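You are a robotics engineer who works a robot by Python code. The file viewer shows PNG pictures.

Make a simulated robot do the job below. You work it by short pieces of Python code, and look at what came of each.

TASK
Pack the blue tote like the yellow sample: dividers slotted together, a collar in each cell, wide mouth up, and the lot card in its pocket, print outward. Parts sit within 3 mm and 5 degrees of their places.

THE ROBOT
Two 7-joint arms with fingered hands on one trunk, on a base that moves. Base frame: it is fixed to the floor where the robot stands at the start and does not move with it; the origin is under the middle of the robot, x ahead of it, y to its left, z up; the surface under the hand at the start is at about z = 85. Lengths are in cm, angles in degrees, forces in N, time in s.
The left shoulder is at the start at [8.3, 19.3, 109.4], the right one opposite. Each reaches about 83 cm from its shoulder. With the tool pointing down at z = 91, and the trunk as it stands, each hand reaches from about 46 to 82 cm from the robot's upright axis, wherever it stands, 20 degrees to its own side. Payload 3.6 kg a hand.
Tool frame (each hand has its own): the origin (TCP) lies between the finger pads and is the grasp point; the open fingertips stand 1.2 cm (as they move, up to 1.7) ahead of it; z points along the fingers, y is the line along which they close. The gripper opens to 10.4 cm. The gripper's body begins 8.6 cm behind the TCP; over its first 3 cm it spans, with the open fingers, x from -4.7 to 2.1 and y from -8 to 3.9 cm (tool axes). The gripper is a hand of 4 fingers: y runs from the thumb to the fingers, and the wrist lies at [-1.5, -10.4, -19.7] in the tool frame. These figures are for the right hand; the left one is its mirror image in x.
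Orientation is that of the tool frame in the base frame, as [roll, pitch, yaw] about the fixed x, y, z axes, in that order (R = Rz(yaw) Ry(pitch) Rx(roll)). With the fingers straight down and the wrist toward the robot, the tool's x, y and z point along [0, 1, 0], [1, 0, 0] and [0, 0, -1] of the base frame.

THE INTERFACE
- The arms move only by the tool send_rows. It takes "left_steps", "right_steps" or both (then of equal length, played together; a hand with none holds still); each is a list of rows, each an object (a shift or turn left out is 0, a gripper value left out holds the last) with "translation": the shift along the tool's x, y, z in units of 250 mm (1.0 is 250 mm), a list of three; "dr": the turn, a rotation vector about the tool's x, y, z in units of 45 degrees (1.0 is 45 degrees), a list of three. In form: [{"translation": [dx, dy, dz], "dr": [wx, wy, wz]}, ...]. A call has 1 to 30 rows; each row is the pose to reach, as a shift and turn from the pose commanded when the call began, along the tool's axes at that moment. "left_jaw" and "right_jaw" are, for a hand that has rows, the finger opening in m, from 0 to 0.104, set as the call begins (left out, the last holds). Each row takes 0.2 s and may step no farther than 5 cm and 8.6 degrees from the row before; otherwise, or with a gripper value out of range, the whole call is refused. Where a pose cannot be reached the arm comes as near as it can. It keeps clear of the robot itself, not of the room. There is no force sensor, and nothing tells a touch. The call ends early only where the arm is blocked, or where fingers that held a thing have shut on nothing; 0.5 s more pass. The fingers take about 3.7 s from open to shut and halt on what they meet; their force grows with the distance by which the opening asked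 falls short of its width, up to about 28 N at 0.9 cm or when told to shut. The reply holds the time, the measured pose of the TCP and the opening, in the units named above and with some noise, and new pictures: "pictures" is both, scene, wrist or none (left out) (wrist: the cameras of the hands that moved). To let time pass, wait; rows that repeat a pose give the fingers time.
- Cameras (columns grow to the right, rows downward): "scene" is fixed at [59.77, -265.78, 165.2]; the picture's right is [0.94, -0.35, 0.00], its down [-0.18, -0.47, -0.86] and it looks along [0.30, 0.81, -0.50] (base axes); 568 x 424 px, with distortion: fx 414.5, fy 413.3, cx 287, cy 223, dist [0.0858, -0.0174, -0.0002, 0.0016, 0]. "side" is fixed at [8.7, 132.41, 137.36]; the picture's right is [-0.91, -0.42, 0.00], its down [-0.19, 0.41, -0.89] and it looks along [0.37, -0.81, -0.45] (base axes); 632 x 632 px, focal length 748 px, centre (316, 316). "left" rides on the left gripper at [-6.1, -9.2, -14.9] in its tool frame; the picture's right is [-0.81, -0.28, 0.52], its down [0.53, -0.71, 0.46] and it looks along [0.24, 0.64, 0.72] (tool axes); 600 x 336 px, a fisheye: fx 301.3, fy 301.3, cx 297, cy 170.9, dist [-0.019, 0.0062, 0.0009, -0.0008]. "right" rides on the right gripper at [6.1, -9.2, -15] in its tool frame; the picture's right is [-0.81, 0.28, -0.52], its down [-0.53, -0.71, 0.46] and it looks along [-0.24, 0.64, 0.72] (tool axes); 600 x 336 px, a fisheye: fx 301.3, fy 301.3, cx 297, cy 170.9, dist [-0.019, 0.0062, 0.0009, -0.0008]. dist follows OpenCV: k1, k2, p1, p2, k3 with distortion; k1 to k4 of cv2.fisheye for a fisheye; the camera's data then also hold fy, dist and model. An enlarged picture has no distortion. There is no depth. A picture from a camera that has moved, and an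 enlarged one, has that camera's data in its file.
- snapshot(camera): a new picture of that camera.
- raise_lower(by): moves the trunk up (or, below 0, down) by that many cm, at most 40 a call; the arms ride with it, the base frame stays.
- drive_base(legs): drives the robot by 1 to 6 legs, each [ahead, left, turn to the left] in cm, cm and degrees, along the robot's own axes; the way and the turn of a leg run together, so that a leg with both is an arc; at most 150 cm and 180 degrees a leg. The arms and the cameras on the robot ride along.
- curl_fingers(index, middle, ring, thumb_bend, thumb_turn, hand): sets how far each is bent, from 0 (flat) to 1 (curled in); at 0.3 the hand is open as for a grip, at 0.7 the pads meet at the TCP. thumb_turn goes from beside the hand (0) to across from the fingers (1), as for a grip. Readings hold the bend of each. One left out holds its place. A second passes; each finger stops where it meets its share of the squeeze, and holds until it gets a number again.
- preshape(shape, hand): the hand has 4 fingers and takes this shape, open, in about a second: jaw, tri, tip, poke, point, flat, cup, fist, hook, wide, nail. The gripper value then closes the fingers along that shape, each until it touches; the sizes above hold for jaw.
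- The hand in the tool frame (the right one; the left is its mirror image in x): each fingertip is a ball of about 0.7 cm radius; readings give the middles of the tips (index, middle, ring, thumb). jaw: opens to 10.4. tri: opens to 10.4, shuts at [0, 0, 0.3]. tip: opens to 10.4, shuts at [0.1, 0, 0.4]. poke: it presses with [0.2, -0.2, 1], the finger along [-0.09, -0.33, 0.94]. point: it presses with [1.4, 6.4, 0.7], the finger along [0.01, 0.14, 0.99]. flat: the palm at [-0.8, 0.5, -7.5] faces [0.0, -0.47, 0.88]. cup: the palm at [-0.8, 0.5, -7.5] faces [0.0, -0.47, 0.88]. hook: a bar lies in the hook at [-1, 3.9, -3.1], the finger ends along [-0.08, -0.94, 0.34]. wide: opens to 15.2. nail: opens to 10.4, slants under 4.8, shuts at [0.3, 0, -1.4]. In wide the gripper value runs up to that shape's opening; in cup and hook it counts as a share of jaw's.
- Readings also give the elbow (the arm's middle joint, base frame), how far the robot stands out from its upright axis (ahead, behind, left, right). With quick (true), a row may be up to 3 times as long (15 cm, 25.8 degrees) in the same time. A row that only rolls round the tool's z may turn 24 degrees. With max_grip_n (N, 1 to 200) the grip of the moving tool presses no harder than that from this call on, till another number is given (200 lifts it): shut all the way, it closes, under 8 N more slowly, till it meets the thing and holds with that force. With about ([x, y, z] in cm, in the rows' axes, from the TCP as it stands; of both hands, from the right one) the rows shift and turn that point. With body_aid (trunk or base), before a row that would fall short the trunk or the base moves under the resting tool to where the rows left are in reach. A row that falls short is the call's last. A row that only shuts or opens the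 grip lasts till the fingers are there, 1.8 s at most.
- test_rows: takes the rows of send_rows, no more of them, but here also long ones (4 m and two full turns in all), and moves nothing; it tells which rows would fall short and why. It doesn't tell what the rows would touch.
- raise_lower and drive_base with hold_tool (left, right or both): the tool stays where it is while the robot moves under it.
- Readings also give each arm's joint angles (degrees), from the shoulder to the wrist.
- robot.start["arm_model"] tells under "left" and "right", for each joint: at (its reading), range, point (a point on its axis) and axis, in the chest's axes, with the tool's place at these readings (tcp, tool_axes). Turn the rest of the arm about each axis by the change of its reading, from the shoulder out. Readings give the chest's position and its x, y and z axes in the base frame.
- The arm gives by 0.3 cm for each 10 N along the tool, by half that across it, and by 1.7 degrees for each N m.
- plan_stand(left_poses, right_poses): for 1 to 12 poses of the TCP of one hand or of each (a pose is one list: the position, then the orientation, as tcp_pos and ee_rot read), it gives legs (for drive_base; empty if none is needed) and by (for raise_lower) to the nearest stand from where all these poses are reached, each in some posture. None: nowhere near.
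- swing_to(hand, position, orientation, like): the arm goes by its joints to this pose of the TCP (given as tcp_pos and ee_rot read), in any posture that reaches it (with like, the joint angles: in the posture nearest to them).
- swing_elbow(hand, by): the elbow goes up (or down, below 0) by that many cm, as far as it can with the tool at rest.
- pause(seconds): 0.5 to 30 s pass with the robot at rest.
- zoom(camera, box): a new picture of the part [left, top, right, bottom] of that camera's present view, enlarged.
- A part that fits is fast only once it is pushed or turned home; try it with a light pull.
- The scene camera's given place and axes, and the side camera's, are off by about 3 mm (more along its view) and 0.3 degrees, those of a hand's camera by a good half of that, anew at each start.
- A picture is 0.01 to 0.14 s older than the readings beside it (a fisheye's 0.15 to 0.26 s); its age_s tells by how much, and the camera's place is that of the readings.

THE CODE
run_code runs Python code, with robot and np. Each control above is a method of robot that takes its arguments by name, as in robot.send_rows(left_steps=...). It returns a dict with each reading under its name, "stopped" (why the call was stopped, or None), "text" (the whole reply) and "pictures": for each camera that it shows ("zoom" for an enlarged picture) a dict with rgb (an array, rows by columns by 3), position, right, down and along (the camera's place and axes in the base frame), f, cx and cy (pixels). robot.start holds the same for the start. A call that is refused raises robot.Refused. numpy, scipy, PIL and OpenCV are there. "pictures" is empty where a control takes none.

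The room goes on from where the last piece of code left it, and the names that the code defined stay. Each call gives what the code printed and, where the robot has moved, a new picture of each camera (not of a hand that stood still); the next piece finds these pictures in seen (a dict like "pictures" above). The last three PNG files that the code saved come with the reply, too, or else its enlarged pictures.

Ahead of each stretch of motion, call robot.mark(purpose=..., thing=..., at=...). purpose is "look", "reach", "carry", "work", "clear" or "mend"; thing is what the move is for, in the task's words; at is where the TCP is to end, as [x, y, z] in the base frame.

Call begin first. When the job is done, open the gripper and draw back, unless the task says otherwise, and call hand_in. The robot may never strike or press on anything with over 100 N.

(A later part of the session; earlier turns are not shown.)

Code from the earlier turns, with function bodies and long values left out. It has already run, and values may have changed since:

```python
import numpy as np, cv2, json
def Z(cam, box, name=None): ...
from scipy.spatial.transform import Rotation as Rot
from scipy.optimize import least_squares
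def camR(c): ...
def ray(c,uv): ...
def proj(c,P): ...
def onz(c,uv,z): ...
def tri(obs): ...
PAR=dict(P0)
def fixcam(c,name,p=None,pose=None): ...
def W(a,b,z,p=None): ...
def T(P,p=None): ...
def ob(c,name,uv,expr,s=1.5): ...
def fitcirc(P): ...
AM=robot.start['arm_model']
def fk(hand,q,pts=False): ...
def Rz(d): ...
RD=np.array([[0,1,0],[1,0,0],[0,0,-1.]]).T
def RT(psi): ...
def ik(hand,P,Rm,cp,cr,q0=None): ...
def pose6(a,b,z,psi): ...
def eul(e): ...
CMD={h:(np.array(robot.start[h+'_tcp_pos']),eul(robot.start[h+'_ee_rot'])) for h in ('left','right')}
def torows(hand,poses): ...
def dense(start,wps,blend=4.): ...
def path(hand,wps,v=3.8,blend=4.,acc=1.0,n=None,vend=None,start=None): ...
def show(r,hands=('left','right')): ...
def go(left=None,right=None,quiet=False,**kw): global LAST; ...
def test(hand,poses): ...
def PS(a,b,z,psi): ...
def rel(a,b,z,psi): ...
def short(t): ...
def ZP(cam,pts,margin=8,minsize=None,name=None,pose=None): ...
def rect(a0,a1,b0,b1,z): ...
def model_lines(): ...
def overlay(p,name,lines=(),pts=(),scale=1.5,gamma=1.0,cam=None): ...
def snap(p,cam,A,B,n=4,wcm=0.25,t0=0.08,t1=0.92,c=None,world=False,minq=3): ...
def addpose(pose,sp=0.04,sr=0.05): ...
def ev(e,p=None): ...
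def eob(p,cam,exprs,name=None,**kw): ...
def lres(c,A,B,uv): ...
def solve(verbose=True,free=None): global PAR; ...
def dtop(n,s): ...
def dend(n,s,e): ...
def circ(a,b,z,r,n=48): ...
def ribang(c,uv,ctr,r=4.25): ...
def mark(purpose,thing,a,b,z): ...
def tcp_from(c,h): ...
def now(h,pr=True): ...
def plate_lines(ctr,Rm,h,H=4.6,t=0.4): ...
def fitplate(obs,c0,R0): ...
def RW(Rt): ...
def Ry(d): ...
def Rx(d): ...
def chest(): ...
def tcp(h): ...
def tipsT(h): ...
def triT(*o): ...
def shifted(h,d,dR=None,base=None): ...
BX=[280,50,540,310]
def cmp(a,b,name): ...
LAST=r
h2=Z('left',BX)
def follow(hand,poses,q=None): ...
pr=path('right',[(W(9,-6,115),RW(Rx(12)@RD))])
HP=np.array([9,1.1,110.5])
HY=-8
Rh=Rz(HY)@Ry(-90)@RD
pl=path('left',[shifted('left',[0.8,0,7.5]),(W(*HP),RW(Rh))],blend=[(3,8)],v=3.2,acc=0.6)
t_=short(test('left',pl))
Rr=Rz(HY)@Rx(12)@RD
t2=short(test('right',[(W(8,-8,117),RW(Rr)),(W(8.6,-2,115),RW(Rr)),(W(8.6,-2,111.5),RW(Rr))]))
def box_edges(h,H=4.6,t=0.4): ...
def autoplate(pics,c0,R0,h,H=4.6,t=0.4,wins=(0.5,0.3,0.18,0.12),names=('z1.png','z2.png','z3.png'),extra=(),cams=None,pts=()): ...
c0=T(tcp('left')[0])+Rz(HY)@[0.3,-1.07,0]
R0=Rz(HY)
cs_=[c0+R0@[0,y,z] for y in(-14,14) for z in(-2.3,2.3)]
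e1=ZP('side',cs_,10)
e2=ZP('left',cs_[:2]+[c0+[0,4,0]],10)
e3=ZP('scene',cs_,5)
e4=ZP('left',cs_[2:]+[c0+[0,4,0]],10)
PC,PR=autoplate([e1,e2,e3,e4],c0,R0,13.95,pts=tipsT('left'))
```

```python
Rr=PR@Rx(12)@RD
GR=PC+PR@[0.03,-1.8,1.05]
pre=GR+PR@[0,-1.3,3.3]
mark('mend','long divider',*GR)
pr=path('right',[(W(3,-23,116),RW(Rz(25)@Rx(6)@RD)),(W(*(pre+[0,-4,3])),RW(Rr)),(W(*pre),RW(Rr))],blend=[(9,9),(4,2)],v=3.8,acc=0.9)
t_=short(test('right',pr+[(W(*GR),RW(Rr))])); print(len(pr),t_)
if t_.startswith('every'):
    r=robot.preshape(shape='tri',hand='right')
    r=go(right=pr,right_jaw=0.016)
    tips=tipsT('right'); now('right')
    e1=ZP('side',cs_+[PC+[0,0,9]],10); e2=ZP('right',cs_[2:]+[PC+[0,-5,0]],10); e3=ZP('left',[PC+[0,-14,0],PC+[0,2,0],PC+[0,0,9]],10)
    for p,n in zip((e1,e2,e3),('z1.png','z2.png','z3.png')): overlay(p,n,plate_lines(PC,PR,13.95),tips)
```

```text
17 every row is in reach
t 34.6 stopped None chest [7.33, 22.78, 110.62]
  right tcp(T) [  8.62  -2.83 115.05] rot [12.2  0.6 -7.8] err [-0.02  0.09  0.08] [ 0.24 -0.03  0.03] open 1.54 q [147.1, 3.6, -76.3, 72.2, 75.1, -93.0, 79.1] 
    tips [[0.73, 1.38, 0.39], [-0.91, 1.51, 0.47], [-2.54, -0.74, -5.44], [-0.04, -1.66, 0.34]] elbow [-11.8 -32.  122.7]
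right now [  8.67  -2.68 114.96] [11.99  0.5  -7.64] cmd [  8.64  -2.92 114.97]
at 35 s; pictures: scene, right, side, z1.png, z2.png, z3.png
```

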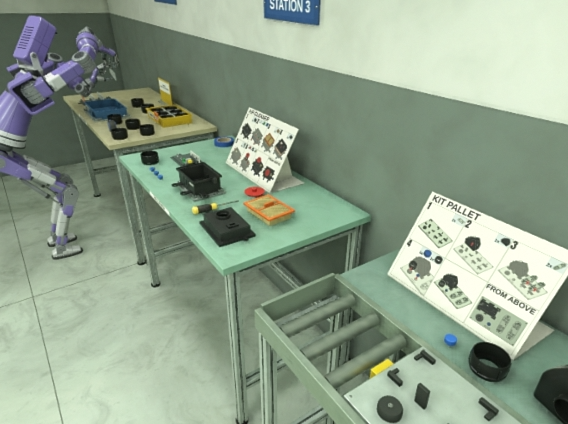

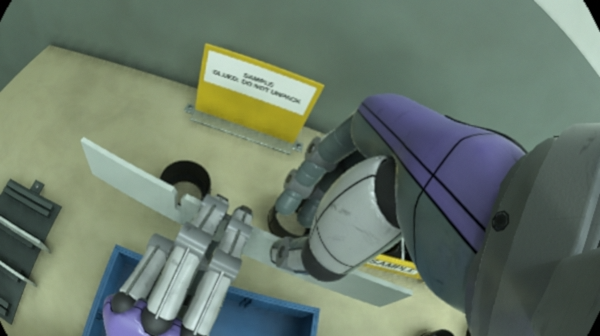

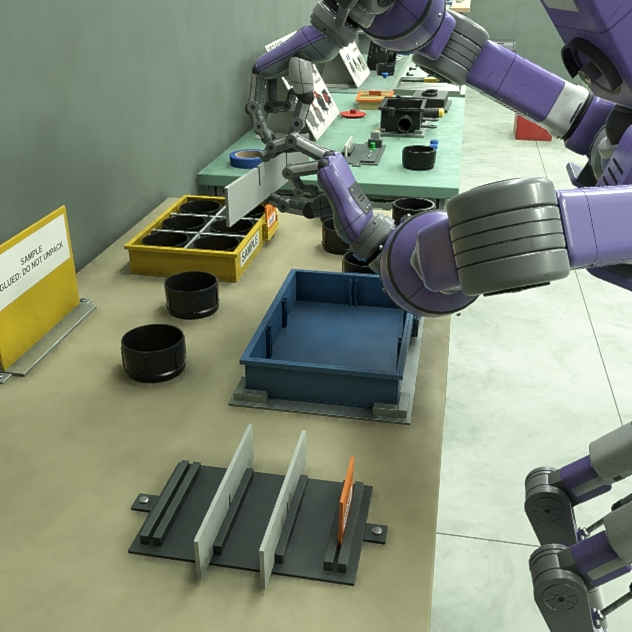

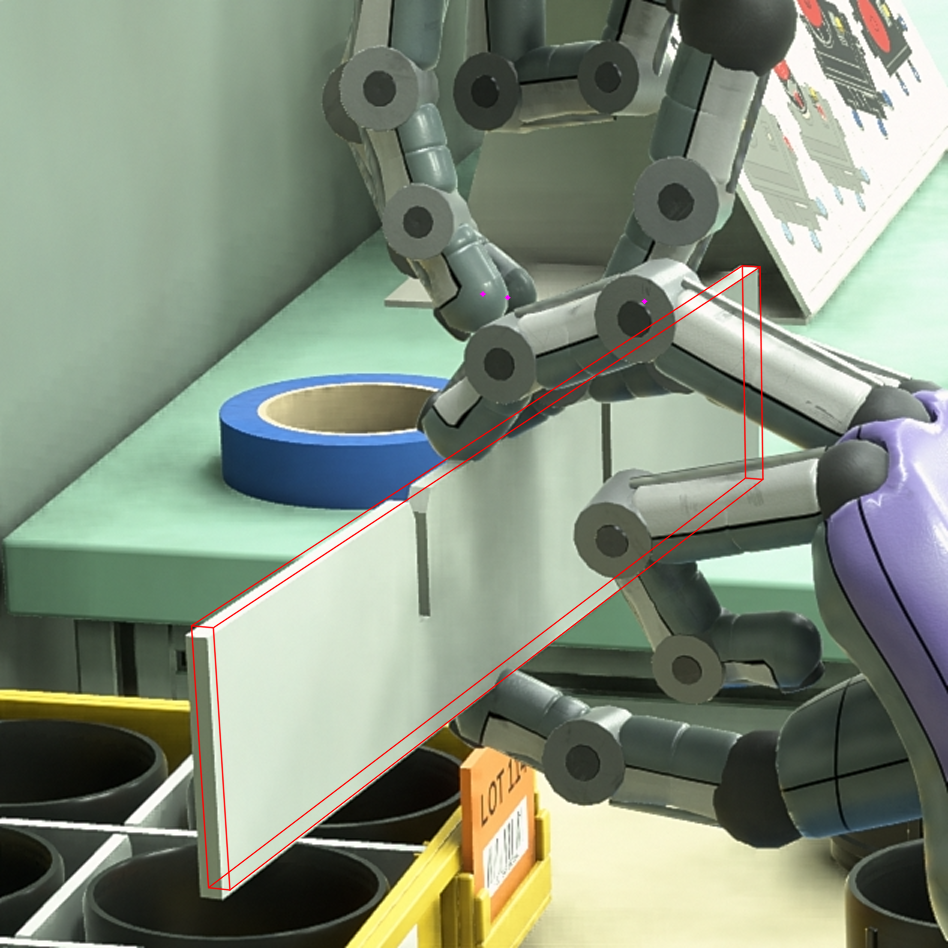

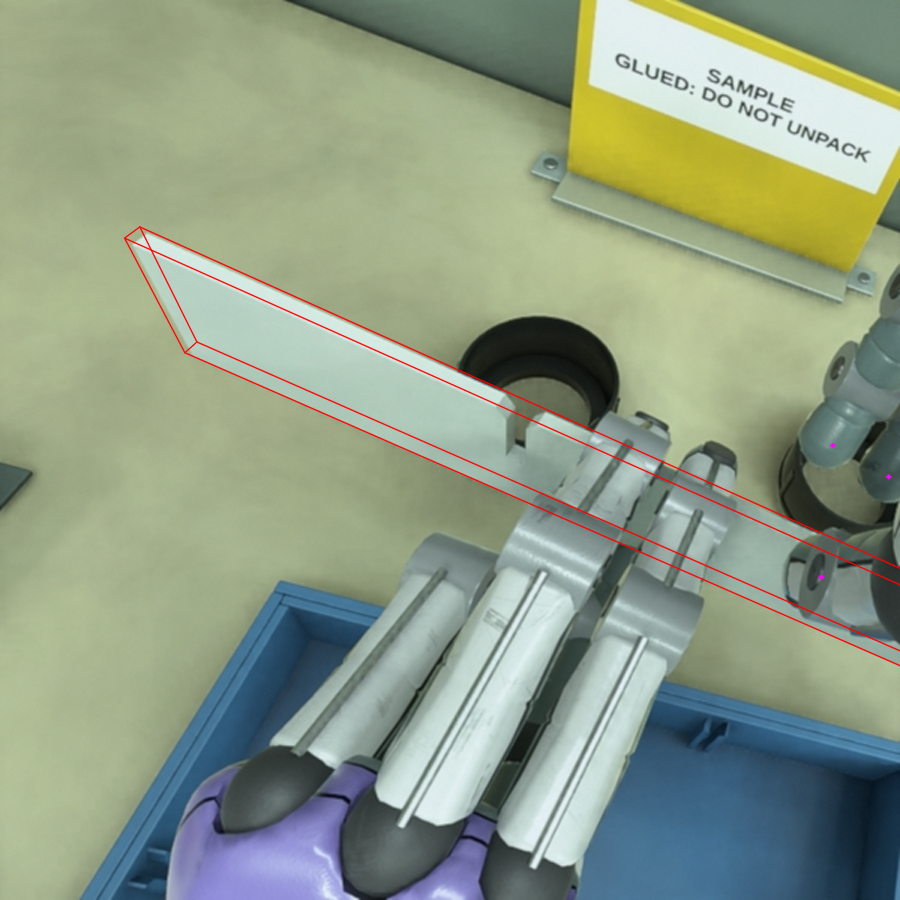

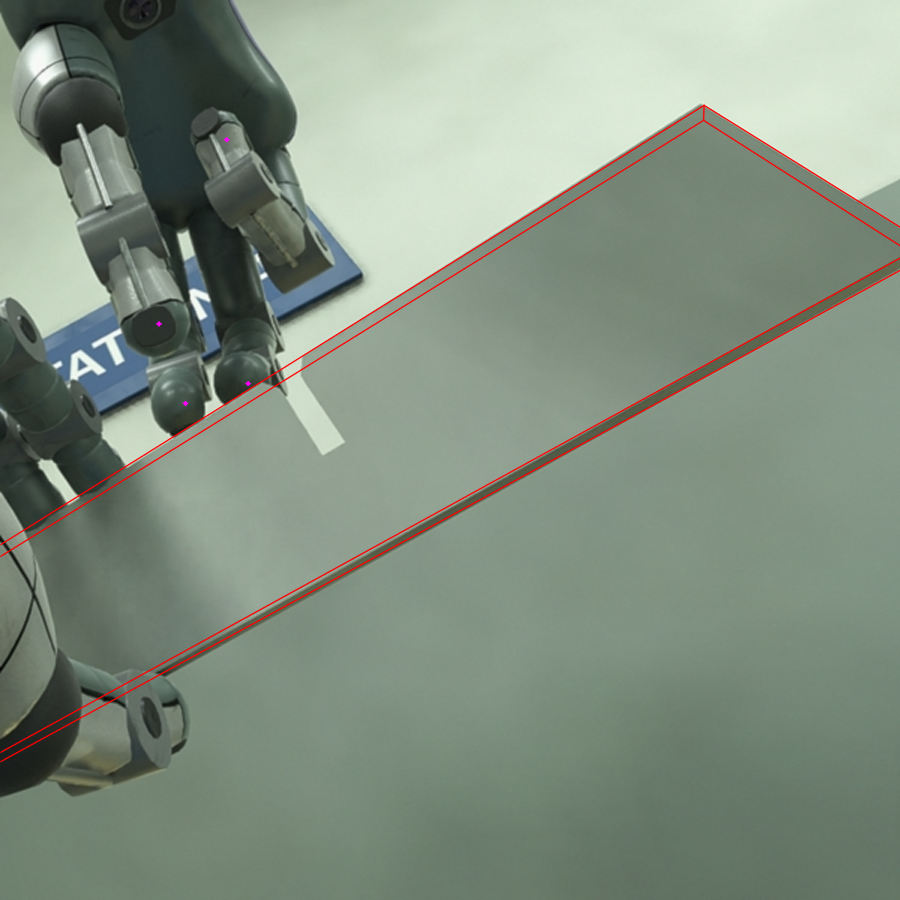

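```python
Rr=PR@Ry(-4)@Rx(12)@RD
GR=PC+PR@[0.1,-1.95,1.0]
r=go(right=path('right',[(W(*GR),RW(Rr))],acc=0.6))
h4=Z('left',BX)
r=go(right=[CMD['right']]*5,right_jaw=0.0,max_grip_n=5); print(r['right_bend'],r['left_opening'])
h5=Z('left',BX); cmp(h4,h5,'z1.png')
tips=tipsT('right'); print([ (PR.T@(t-PC)).round(2) for t in tips])
e1=ZP('side',[PC+[4,0,-3],PC+[-4,0,6]],10,name='z2.png'); e2=ZP('right',[tips[0],tips[1],tips[3]],40,name='z3.png')
```

```text
t 35.9 stopped None chest [7.32, 22.79, 110.62]
  right tcp(T) [  8.91  -1.65 111.71] rot [12.1 -3.3 -7.8] err [0.08 0.14 0.09] [0.17 0.07 0.  ] open 1.54 q [144.2, 4.1, -78.8, 79.0, 69.7, -90.5, 84.8] 
    tips [[0.73, 1.38, 0.39], [-0.91, 1.51, 0.47], [-2.54, -0.74, -5.44], [-0.04, -1.66, 0.34]] elbow [-11.4 -32.3 121.3]
t 37.7 stopped None chest [7.32, 22.79, 110.62]
  right tcp(T) [  8.9   -1.63 111.7 ] rot [12.  -3.3 -7.6] err [0.07 0.16 0.08] [0.08 0.09 0.2 ] open 0.0 q [144.2, 4.1, -78.8, 79.0, 69.7, -90.5, 84.7] 
    tips [[0.98, 0.69, 0.42], [-0.89, 0.67, 0.5], [-2.51, -0.79, -6.22], [-0.04, -0.74, 0.31]] elbow [-10.9 -31.9 121.2]
[0.69, 0.7, 1.0, 0.7, 1.0] 4.15
[array([ 0.85, -0.73,  0.92]), array([ 0.87, -2.55,  0.45]), array([-1.  , -5.54,  6.57]), array([-0.57, -1.76,  0.72])]
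at 38 s; pictures: scene, right, side, z1.png, z2.png, z3.png
```

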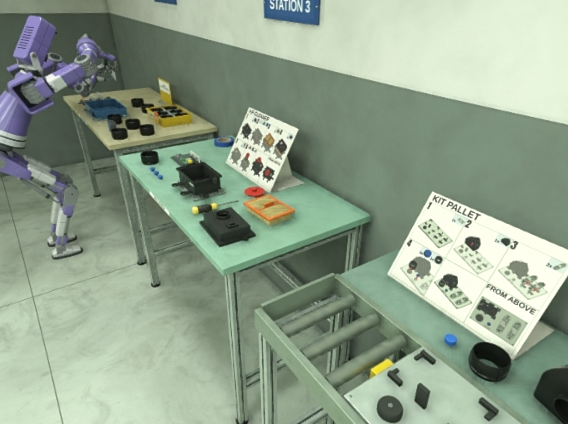

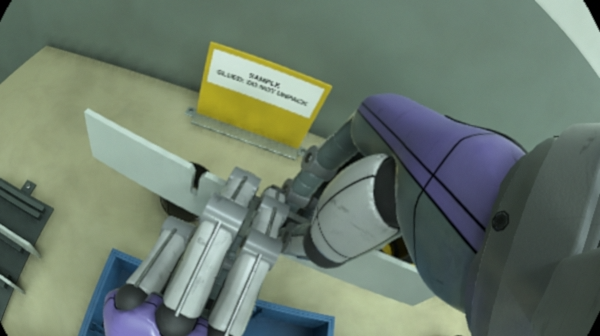

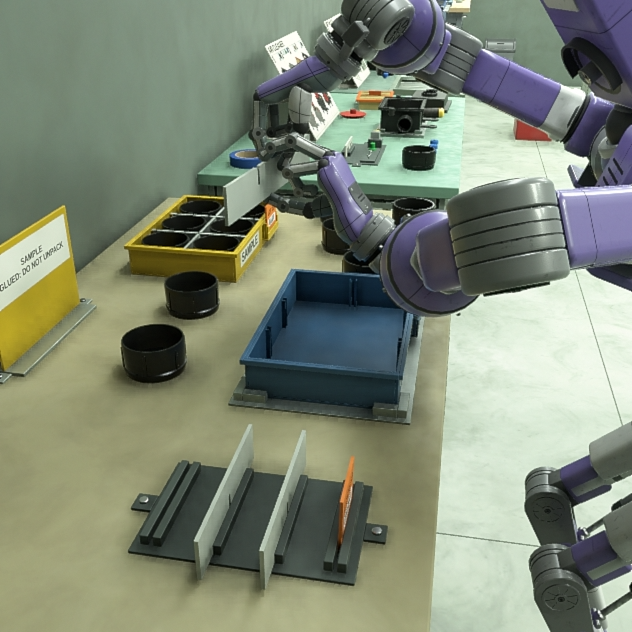

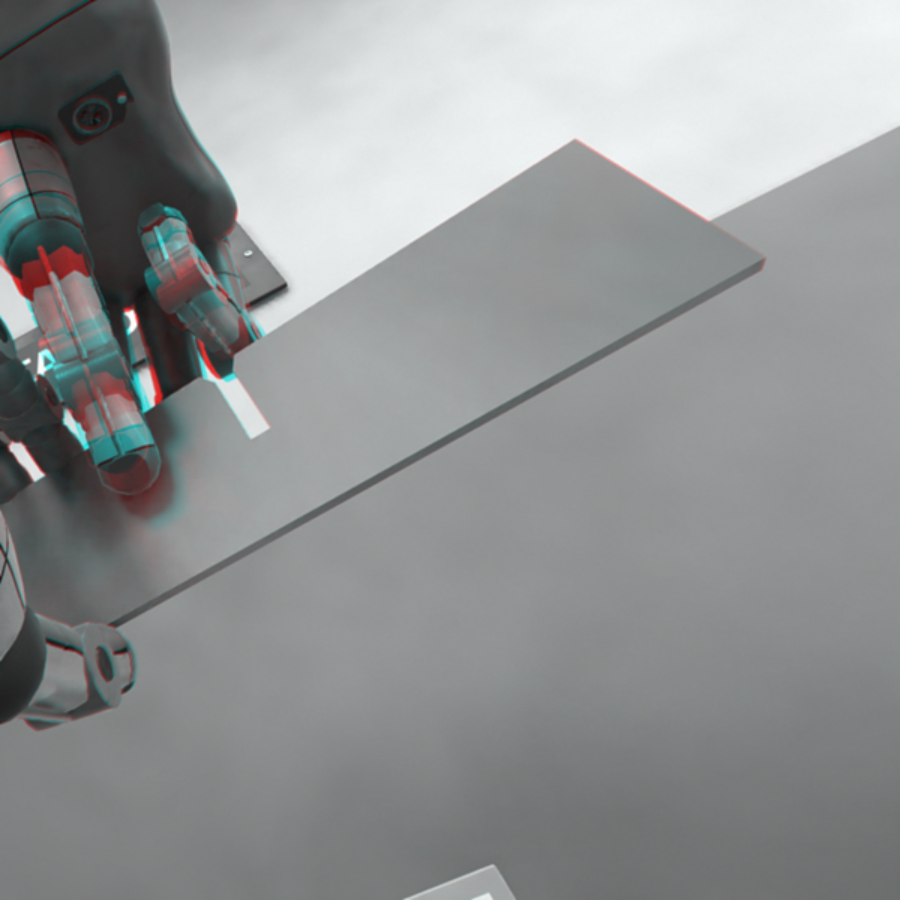

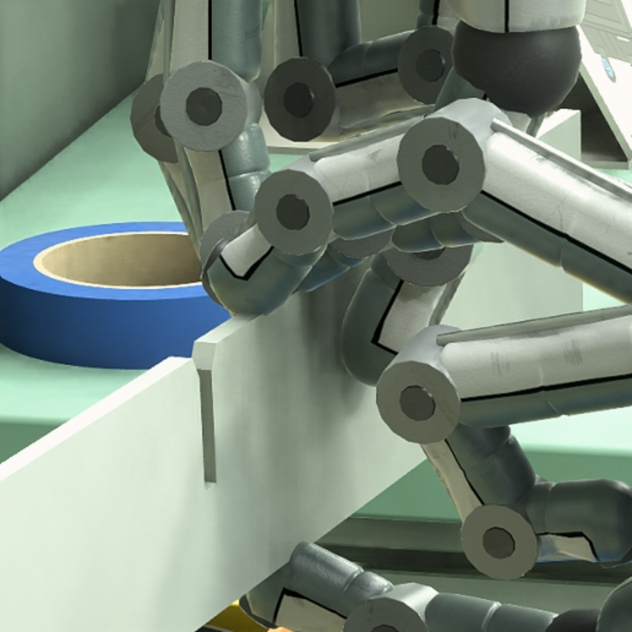

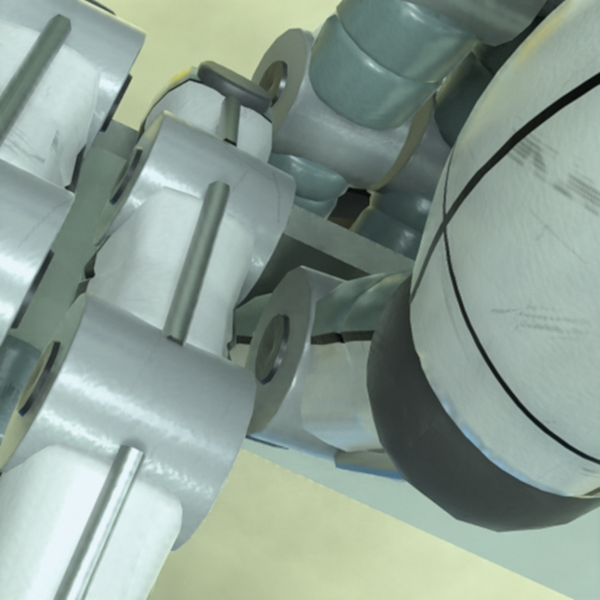

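```python
BR=[60,60,320,320]
k0=Z('right',BR); s0=Z('side',[210,100,350,240])
r=go(left=[CMD['left']],left_jaw=0.051); show(r,['right'])
k1=Z('right',BR); s1_=Z('side',[210,100,350,240]); h6=Z('left',BX)
cmp(k0,k1,'z1.png'); cmp(s0,s1_,'z2.png'); cmp(h5,h6,'z3.png')
```

```text
t 39.1 stopped None chest [7.32, 22.79, 110.62]
  left tcp(T) [  8.9    1.14 110.76] rot [-33.7 -89.6  25.7] err [-0.1   0.04  0.26] [-0.16  0.32  0.01] open 5.04 q [-38.1, 128.1, 47.4, 129.8, -50.7, -91.3, 125.4] 
    tips [[-0.89, 3.17, 0.34], [0.93, 3.22, 0.41], [2.5, -0.76, -5.67], [-0.07, -3.41, 0.26]] elbow [-19.1  29.3 114.2]
t 39.1 stopped None chest [7.32, 22.79, 110.62]
  right tcp(T) [  8.9   -1.64 111.69] rot [12.  -3.3 -7.6] err [0.07 0.15 0.07] [0.08 0.09 0.2 ] open 0.0 q [144.2, 4.1, -78.8, 79.0, 69.7, -90.5, 84.7] 
    tips [[0.98, 0.69, 0.42], [-0.89, 0.67, 0.5], [-2.45, -0.58, -6.4], [-0.04, -0.74, 0.31]] elbow [-10.9 -31.9 121.2]
at 39 s; pictures: scene, left, side, z1.png, z2.png, z3.png
```

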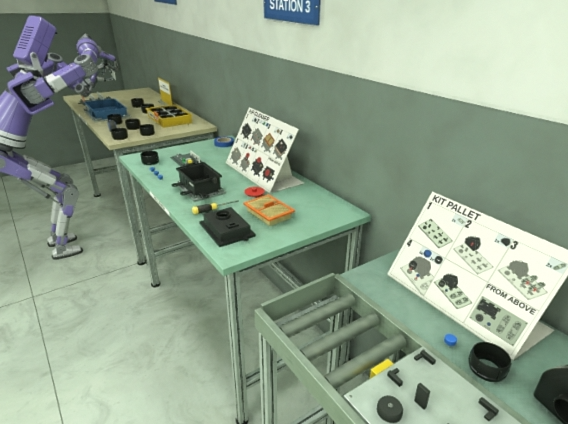

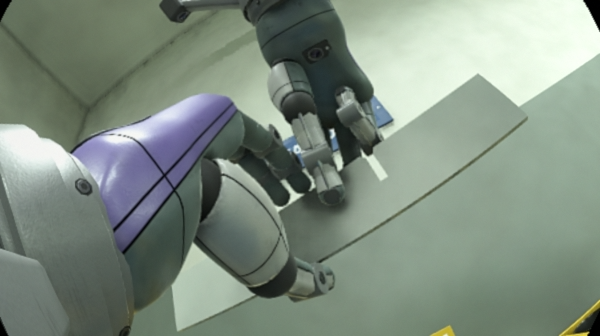

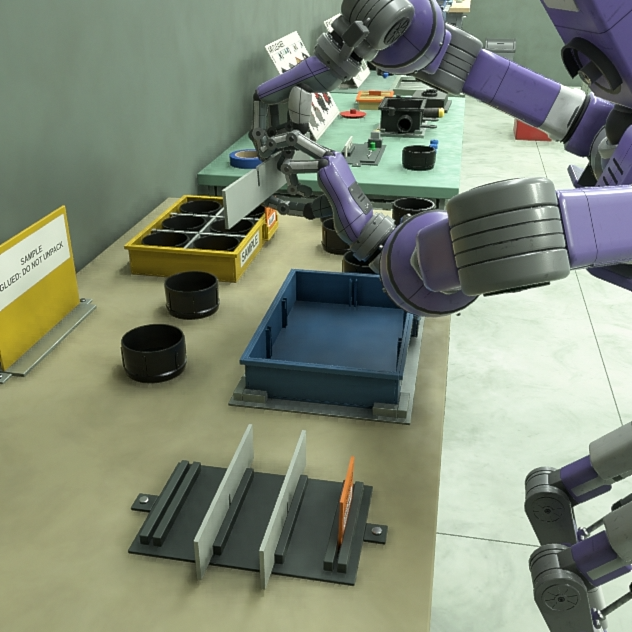

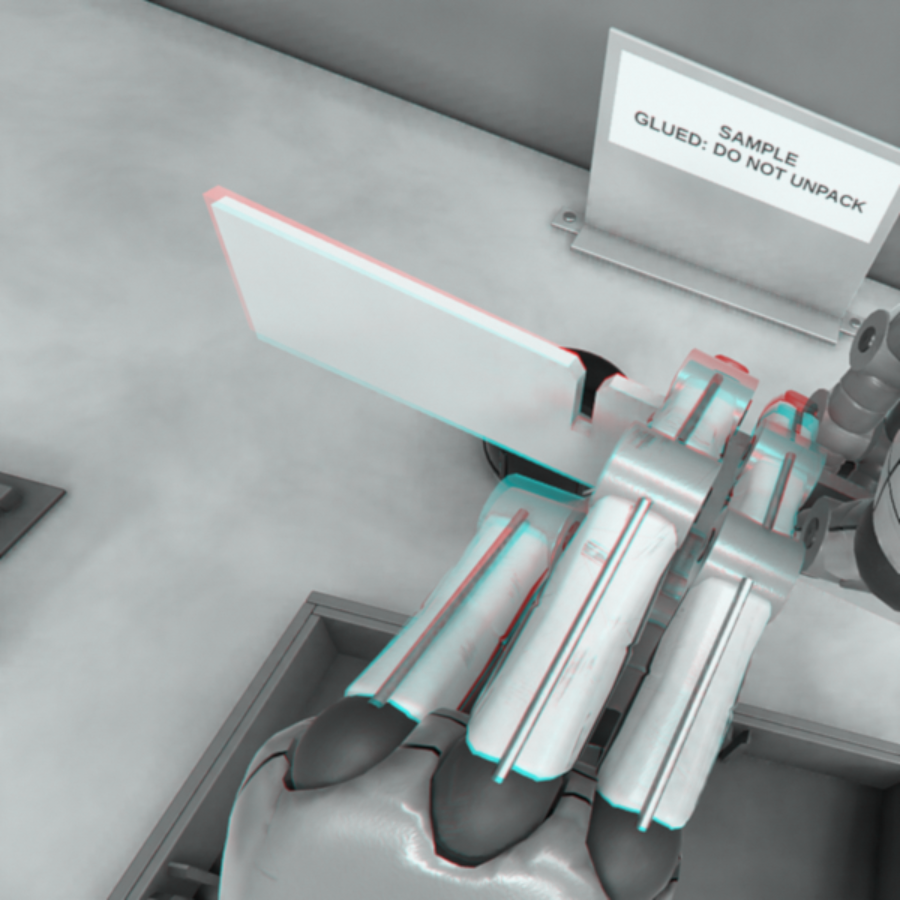

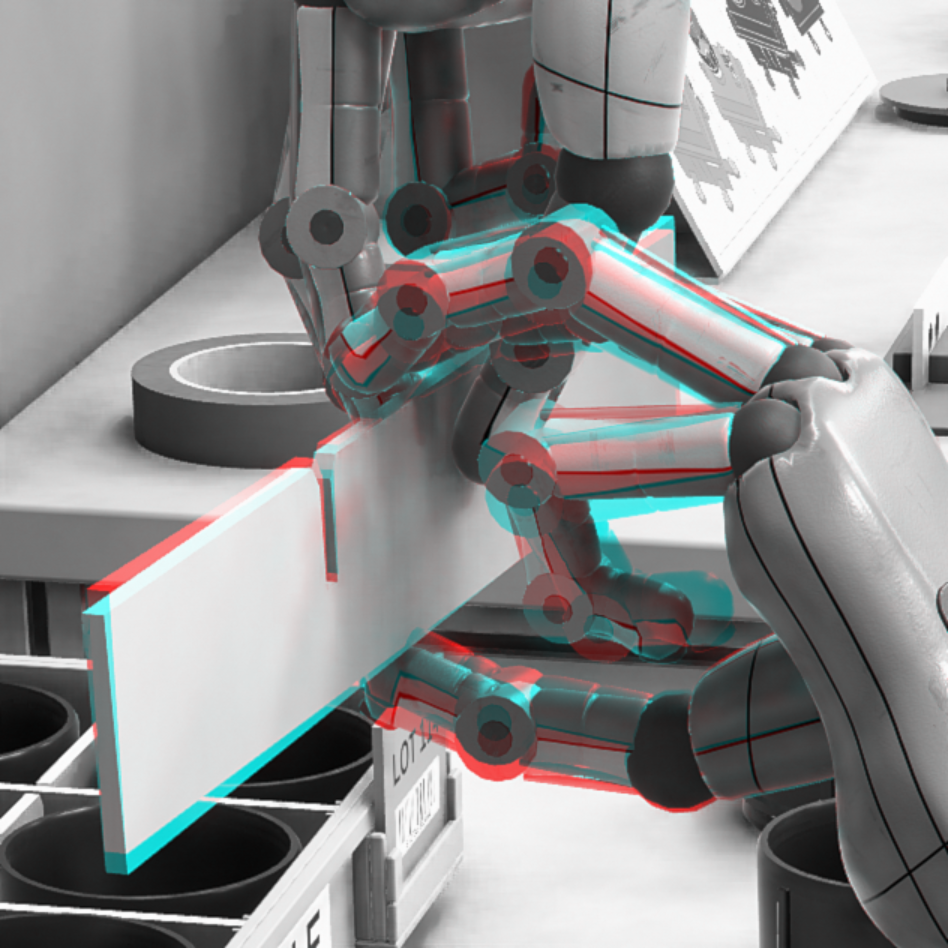

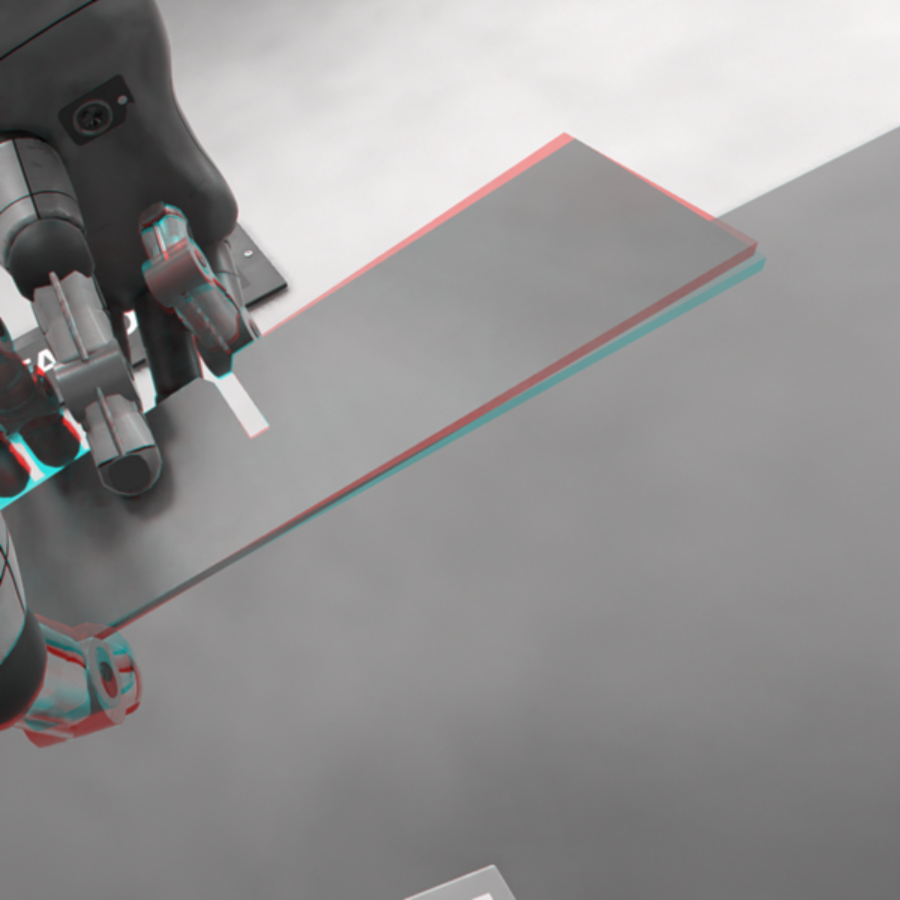

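```python
r=go(left=[CMD['left']]*2,left_jaw=0.060); show(r,['right'])
k2=Z('right',BR); s2_=Z('side',[210,100,350,240]); h7=Z('left',BX)
cmp(s1_,s2_,'z2.png'); cmp(h6,h7,'z3.png')
```

```text
t 39.9 stopped None chest [7.32, 22.79, 110.62]
  left tcp(T) [  8.9    1.13 110.76] rot [-26.6 -89.8  18.4] err [-0.1   0.03  0.26] [-0.07  0.21 -0.19] open 5.95 q [-38.1, 128.1, 47.4, 129.8, -50.7, -91.3, 125.4] 
    tips [[-0.94, 3.76, 0.39], [0.92, 3.73, 0.37], [2.53, -0.74, -5.66], [0.12, -3.77, 0.27]] elbow [-19.1  29.3 114.2]
t 39.9 stopped None chest [7.32, 22.79, 110.62]
  right tcp(T) [  8.9   -1.63 111.69] rot [12.  -3.3 -7.6] err [0.07 0.16 0.07] [0.08 0.09 0.2 ] open 0.0 q [144.2, 4.1, -78.8, 79.0, 69.7, -90.5, 84.7] 
    tips [[0.98, 0.69, 0.42], [-0.89, 0.67, 0.5], [-2.45, -0.58, -6.4], [-0.04, -0.74, 0.31]] elbow [-10.9 -31.9 121.2]
at 40 s; pictures: scene, left, side, z2.png, z3.png
```

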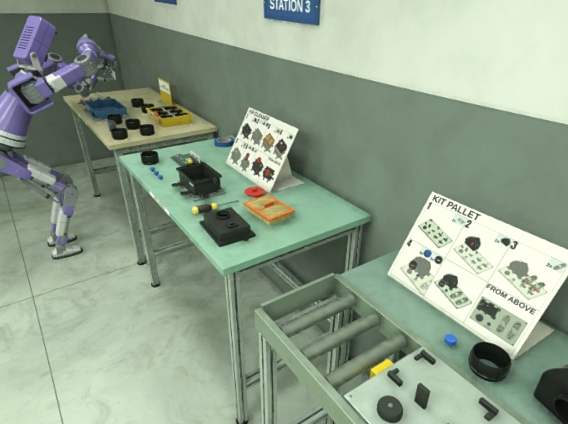

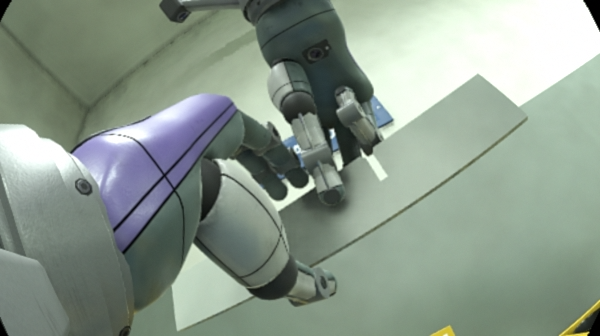

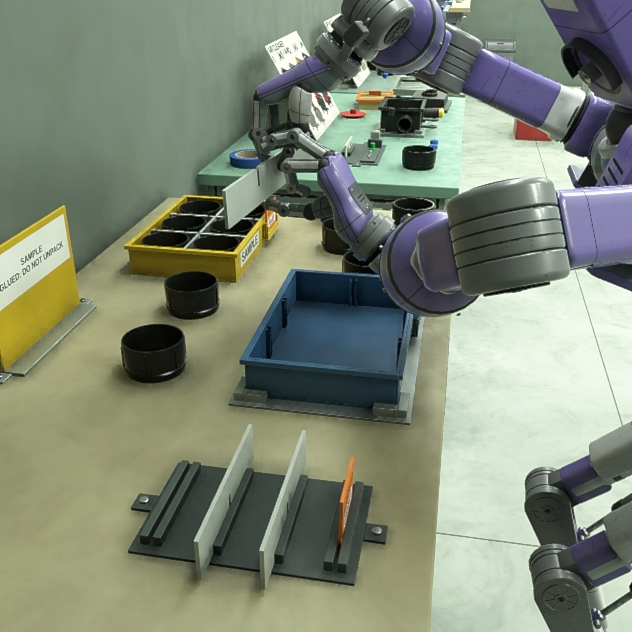

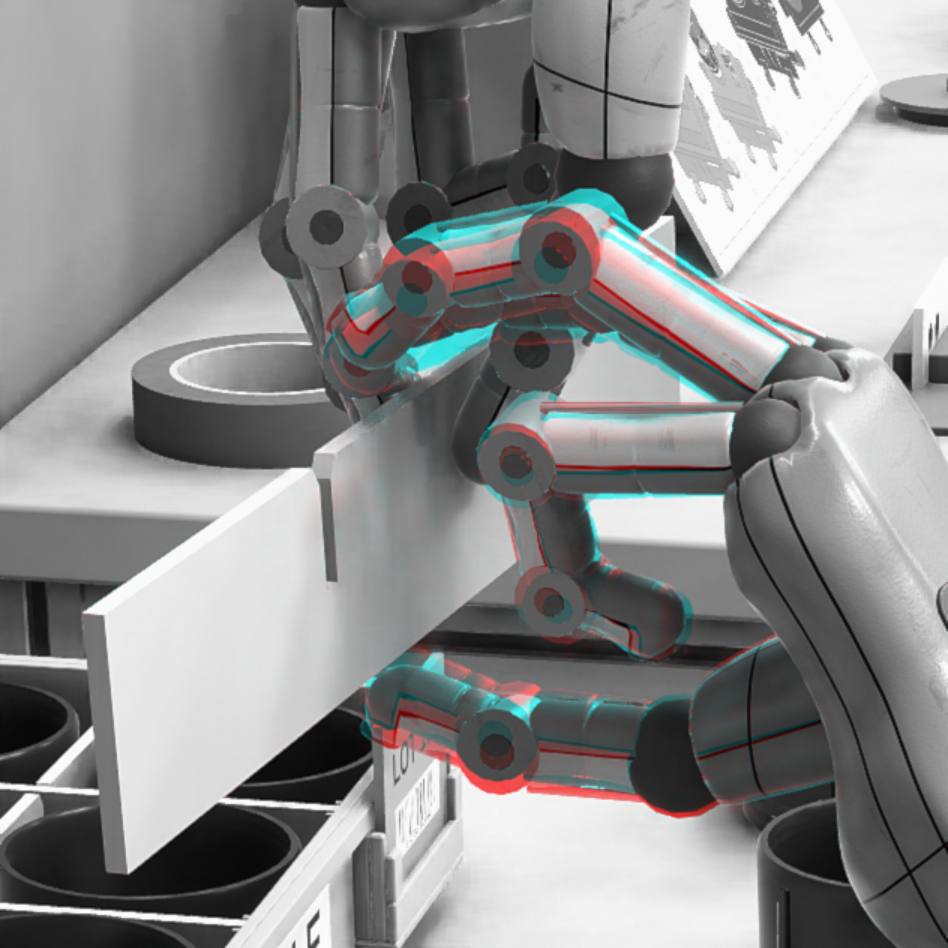

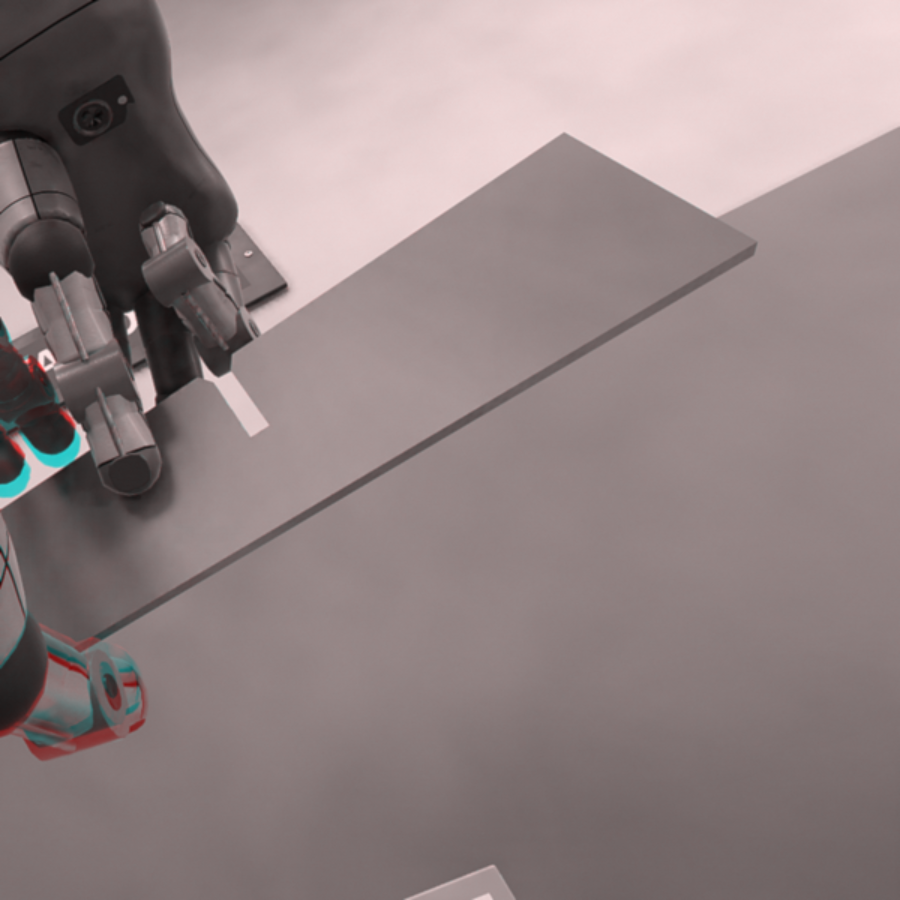

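```python
e1=ZP('side',cs_,10); e2=ZP('right',cs_[2:]+[PC+[0,0,0]],10); e3=ZP('left',cs_[:2]+[PC+[0,2,0]],10); e4=ZP('right',cs_[:2]+[PC+[0,-5,0]],10)
PC,PR=autoplate([e1,e2,e3,e4],PC+[0.15,0.05,-0.05],PR@Rx(-1.3),13.95)
```

```text
ctr [  9.09   0.16 110.53] rot xyz [-1.84  1.64 -8.9 ] med res 0.015 137
at 40 s; pictures: z1.png, z2.png, z3.png
```

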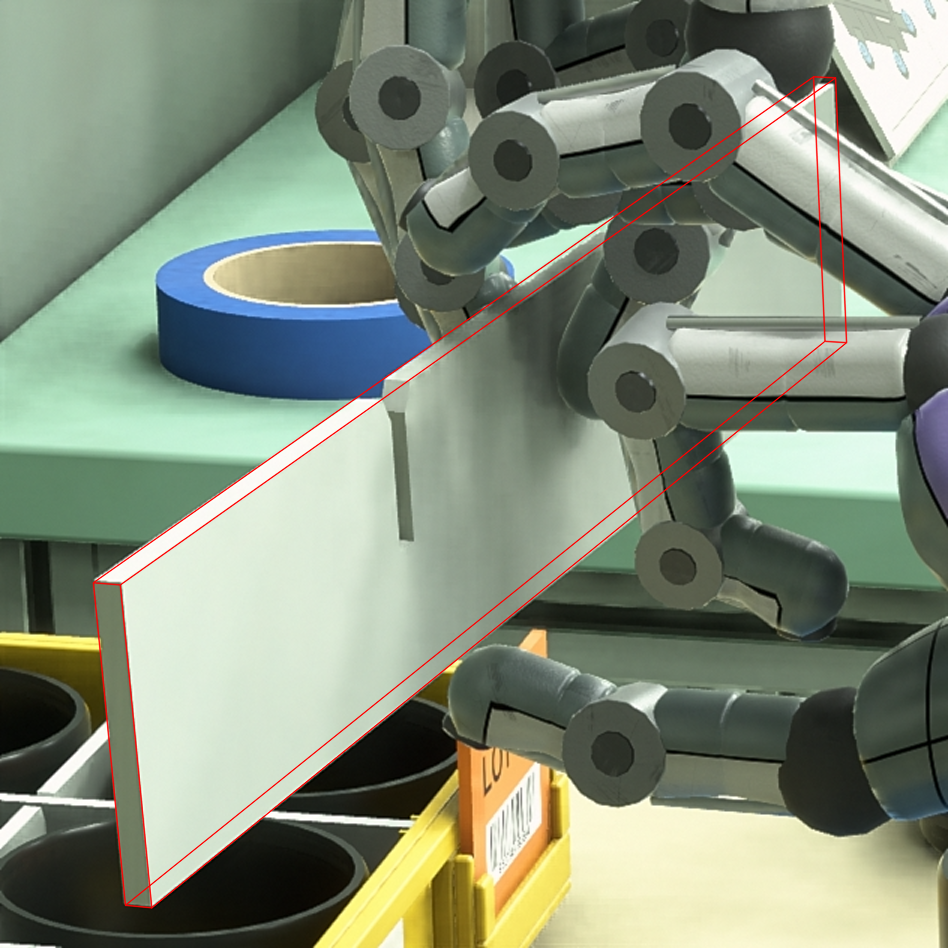

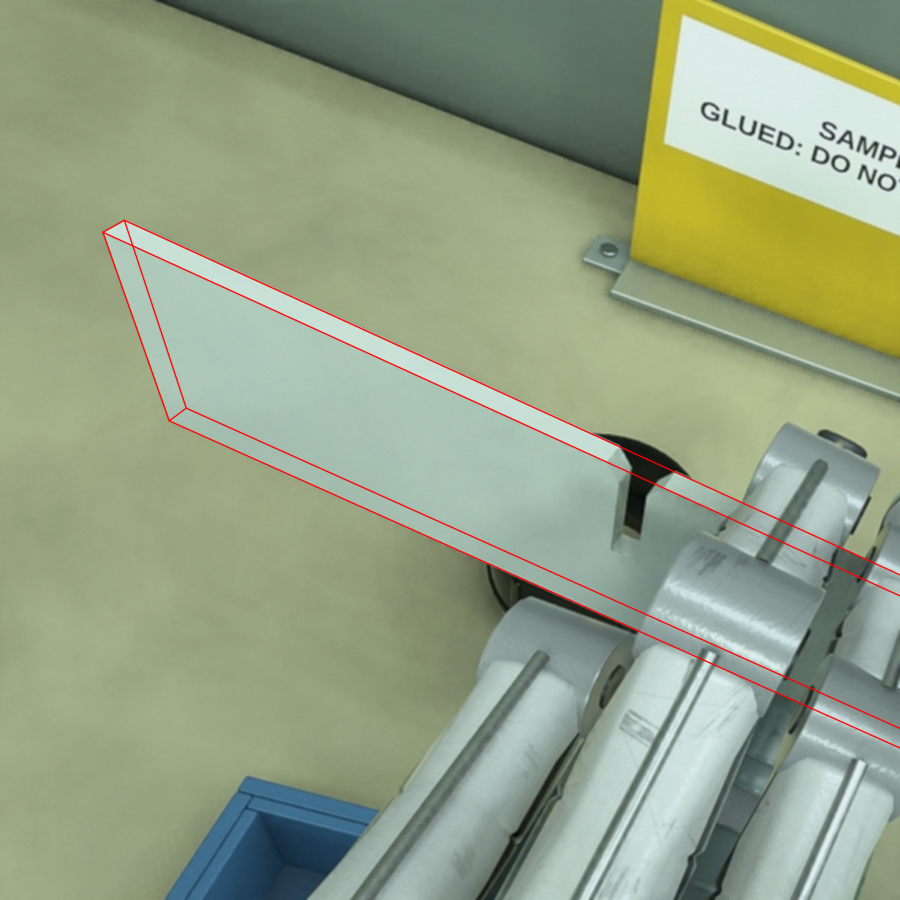

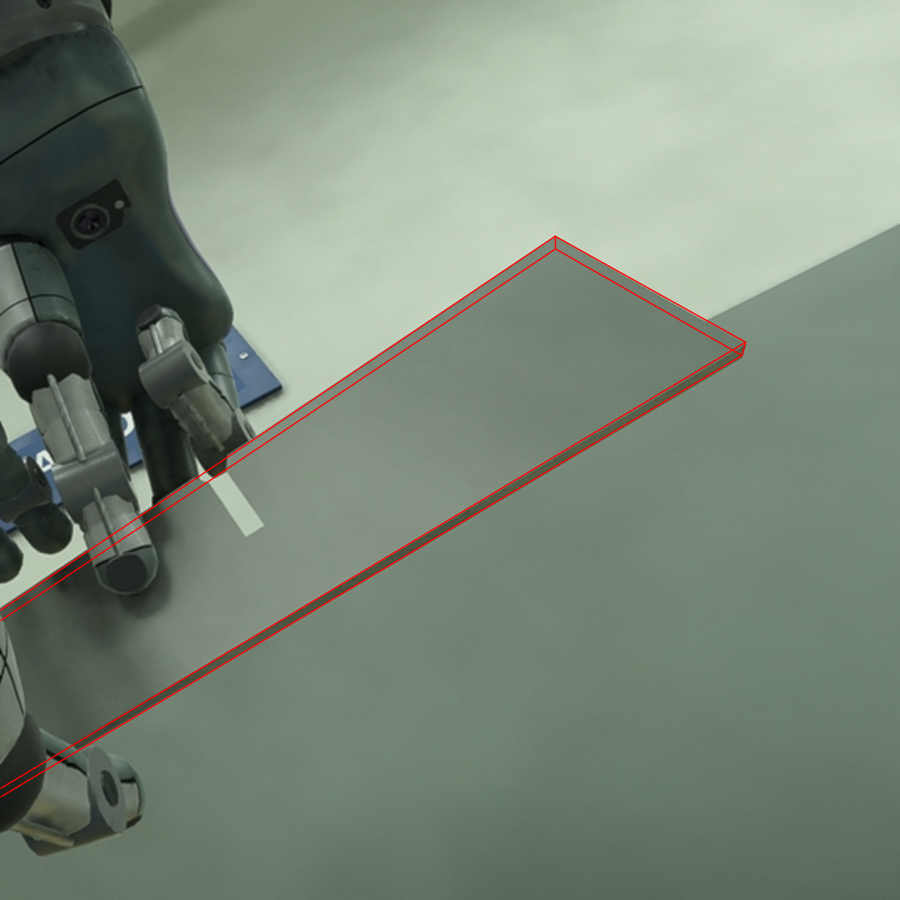

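```python
def carry_to(h,PC,PR,C2,R2,base=None):
    p,Rm=base or CMD[h]; A=Rz(PAR['th']); dR=R2@PR.T
    return (W(*(np.array(C2)+dR@(T(p)-PC))),A@dR@A.T@Rm)
pl=path('left',[shifted('left',Rz(HY)@[-4,1.8,0]),(W(2.5,19,107),RW(Rz(-4)@Ry(-50)@RD)),PS(5.5,34,102,0)],blend=[(1.2,6),(10,10)],v=3.9,acc=0.8)
t_=short(test('left',pl)); print(len(pl),t_)
if t_.startswith('every'):
    mark('clear','long divider',5.5,34,102)
    r=go(pl)
    k3=Z('right',BR); cmp(k2,k3,'z1.png')
    pr=path('right',[carry_to('right',PC,PR,(0,0,99),np.eye(3)),carry_to('right',PC,PR,(0,0,94.1),np.eye(3))],blend=[(6,3)],v=2.4,acc=0.5)
    print(len(pr),short(test('right',pr+[carry_to('right',PC,PR,(0,0,88),np.eye(3))])))
```

```text
21 left hand would fall short: row 7, 8 (row 7: joint 4 at its end (1 is at the shoulder); short by 2.3 cm and 6.0 degrees; another posture of the arm reaches the last pose; with body_aid the robot looks for a place from which the ro
at 40 s; pictures: scene, side
```

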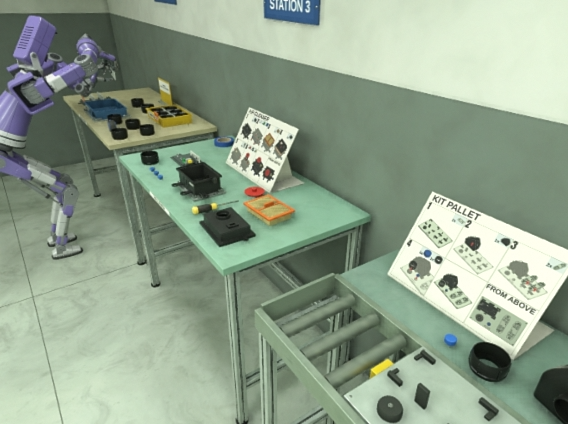

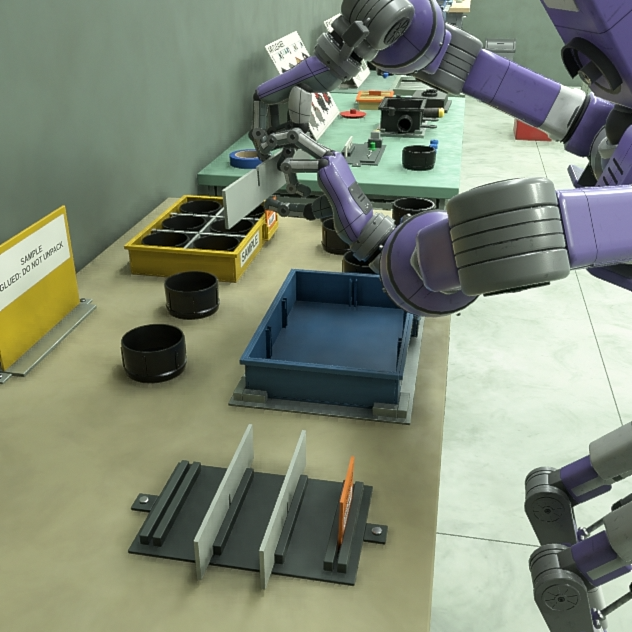

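```python
pl=path('left',[shifted('left',Rz(HY)@[-3.4,1.4,0]),(W(7.5,20,109),RW(Rz(-6)@Ry(-68)@RD)),PS(5.5,34,102,0)],blend=[(0.8,3),(5,10)],v=3.9,acc=0.8)
t_=short(test('left',pl)); print(len(pl),t_)
for p,Rm in pl[:12]: print([(PR.T@(T(p+Rm@np.array(t))-PC)).round(1) for t in ([-0.9,3.75,0.4],[0,-3.8,0.3])])
if t_.startswith('every'):
    mark('clear','long divider',5.5,34,102)
    r=go(pl)
    k3=Z('right',BR); cmp(k2,k3,'z1.png')
    pr=path('right',[carry_to('right',PC,PR,(0,0,99),np.eye(3)),carry_to('right',PC,PR,(0,0,94.1),np.eye(3))],blend=[(6,3)],v=2.4,acc=0.5)
    print(len(pr),short(test('right',pr+[carry_to('right',PC,PR,(0,0,88),np.eye(3))])))
```

```text
22 every row is in reach
[array([-0.4,  0.1,  3.7]), array([-0.3,  1.2, -3.8])]
[array([-1.6,  0.6,  3.7]), array([-1.5,  1.7, -3.8])]
[array([-3.1,  1.7,  3.6]), array([-3.1,  2.8, -3.9])]
[array([-3.3,  4. ,  3.5]), array([-3.6,  5.1, -4. ])]
[array([-3.2,  6.9,  3.3]), array([-4. ,  8. , -4.2])]
[array([-3.1,  9.9,  3.1]), array([-4.5, 11. , -4.4])]
[array([-3. , 13. ,  2.8]), array([-4.9, 14. , -4.5])]
[array([-2.9, 15.9,  2.5]), array([-5.3, 16.9, -4.7])]
[array([-2.9, 18.2,  1.9]), array([-5.9, 19.1, -5. ])]
[array([-2.9, 20. ,  1.2]), array([-6.6, 20.8, -5.4])]
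[array([-2.9, 21.5,  0.4]), array([-7.3, 22.2, -5.7])]
[array([-3. , 22.8, -0.5]), array([-8. , 23.4, -6.1])]
t 44.8 stopped None chest [7.32, 22.79, 110.63]
  left tcp(T) [  5.55  34.08 102.07] rot [-0.1  0.   0.2] err [0.05 0.08 0.07] [-0.1  -0.    0.21] open 5.96 q [-37.2, 99.2, 89.7, 87.7, 87.6, -72.7, 7.8] 
    tips [[-0.94, 3.76, 0.39], [0.92, 3.73, 0.37], [2.53, -0.74, -5.66], [0.12, -3.77, 0.27]] elbow [-32.2  36.  112.2]
13 every row is in reach
at 45 s; pictures: scene, left, side, z1.png
```

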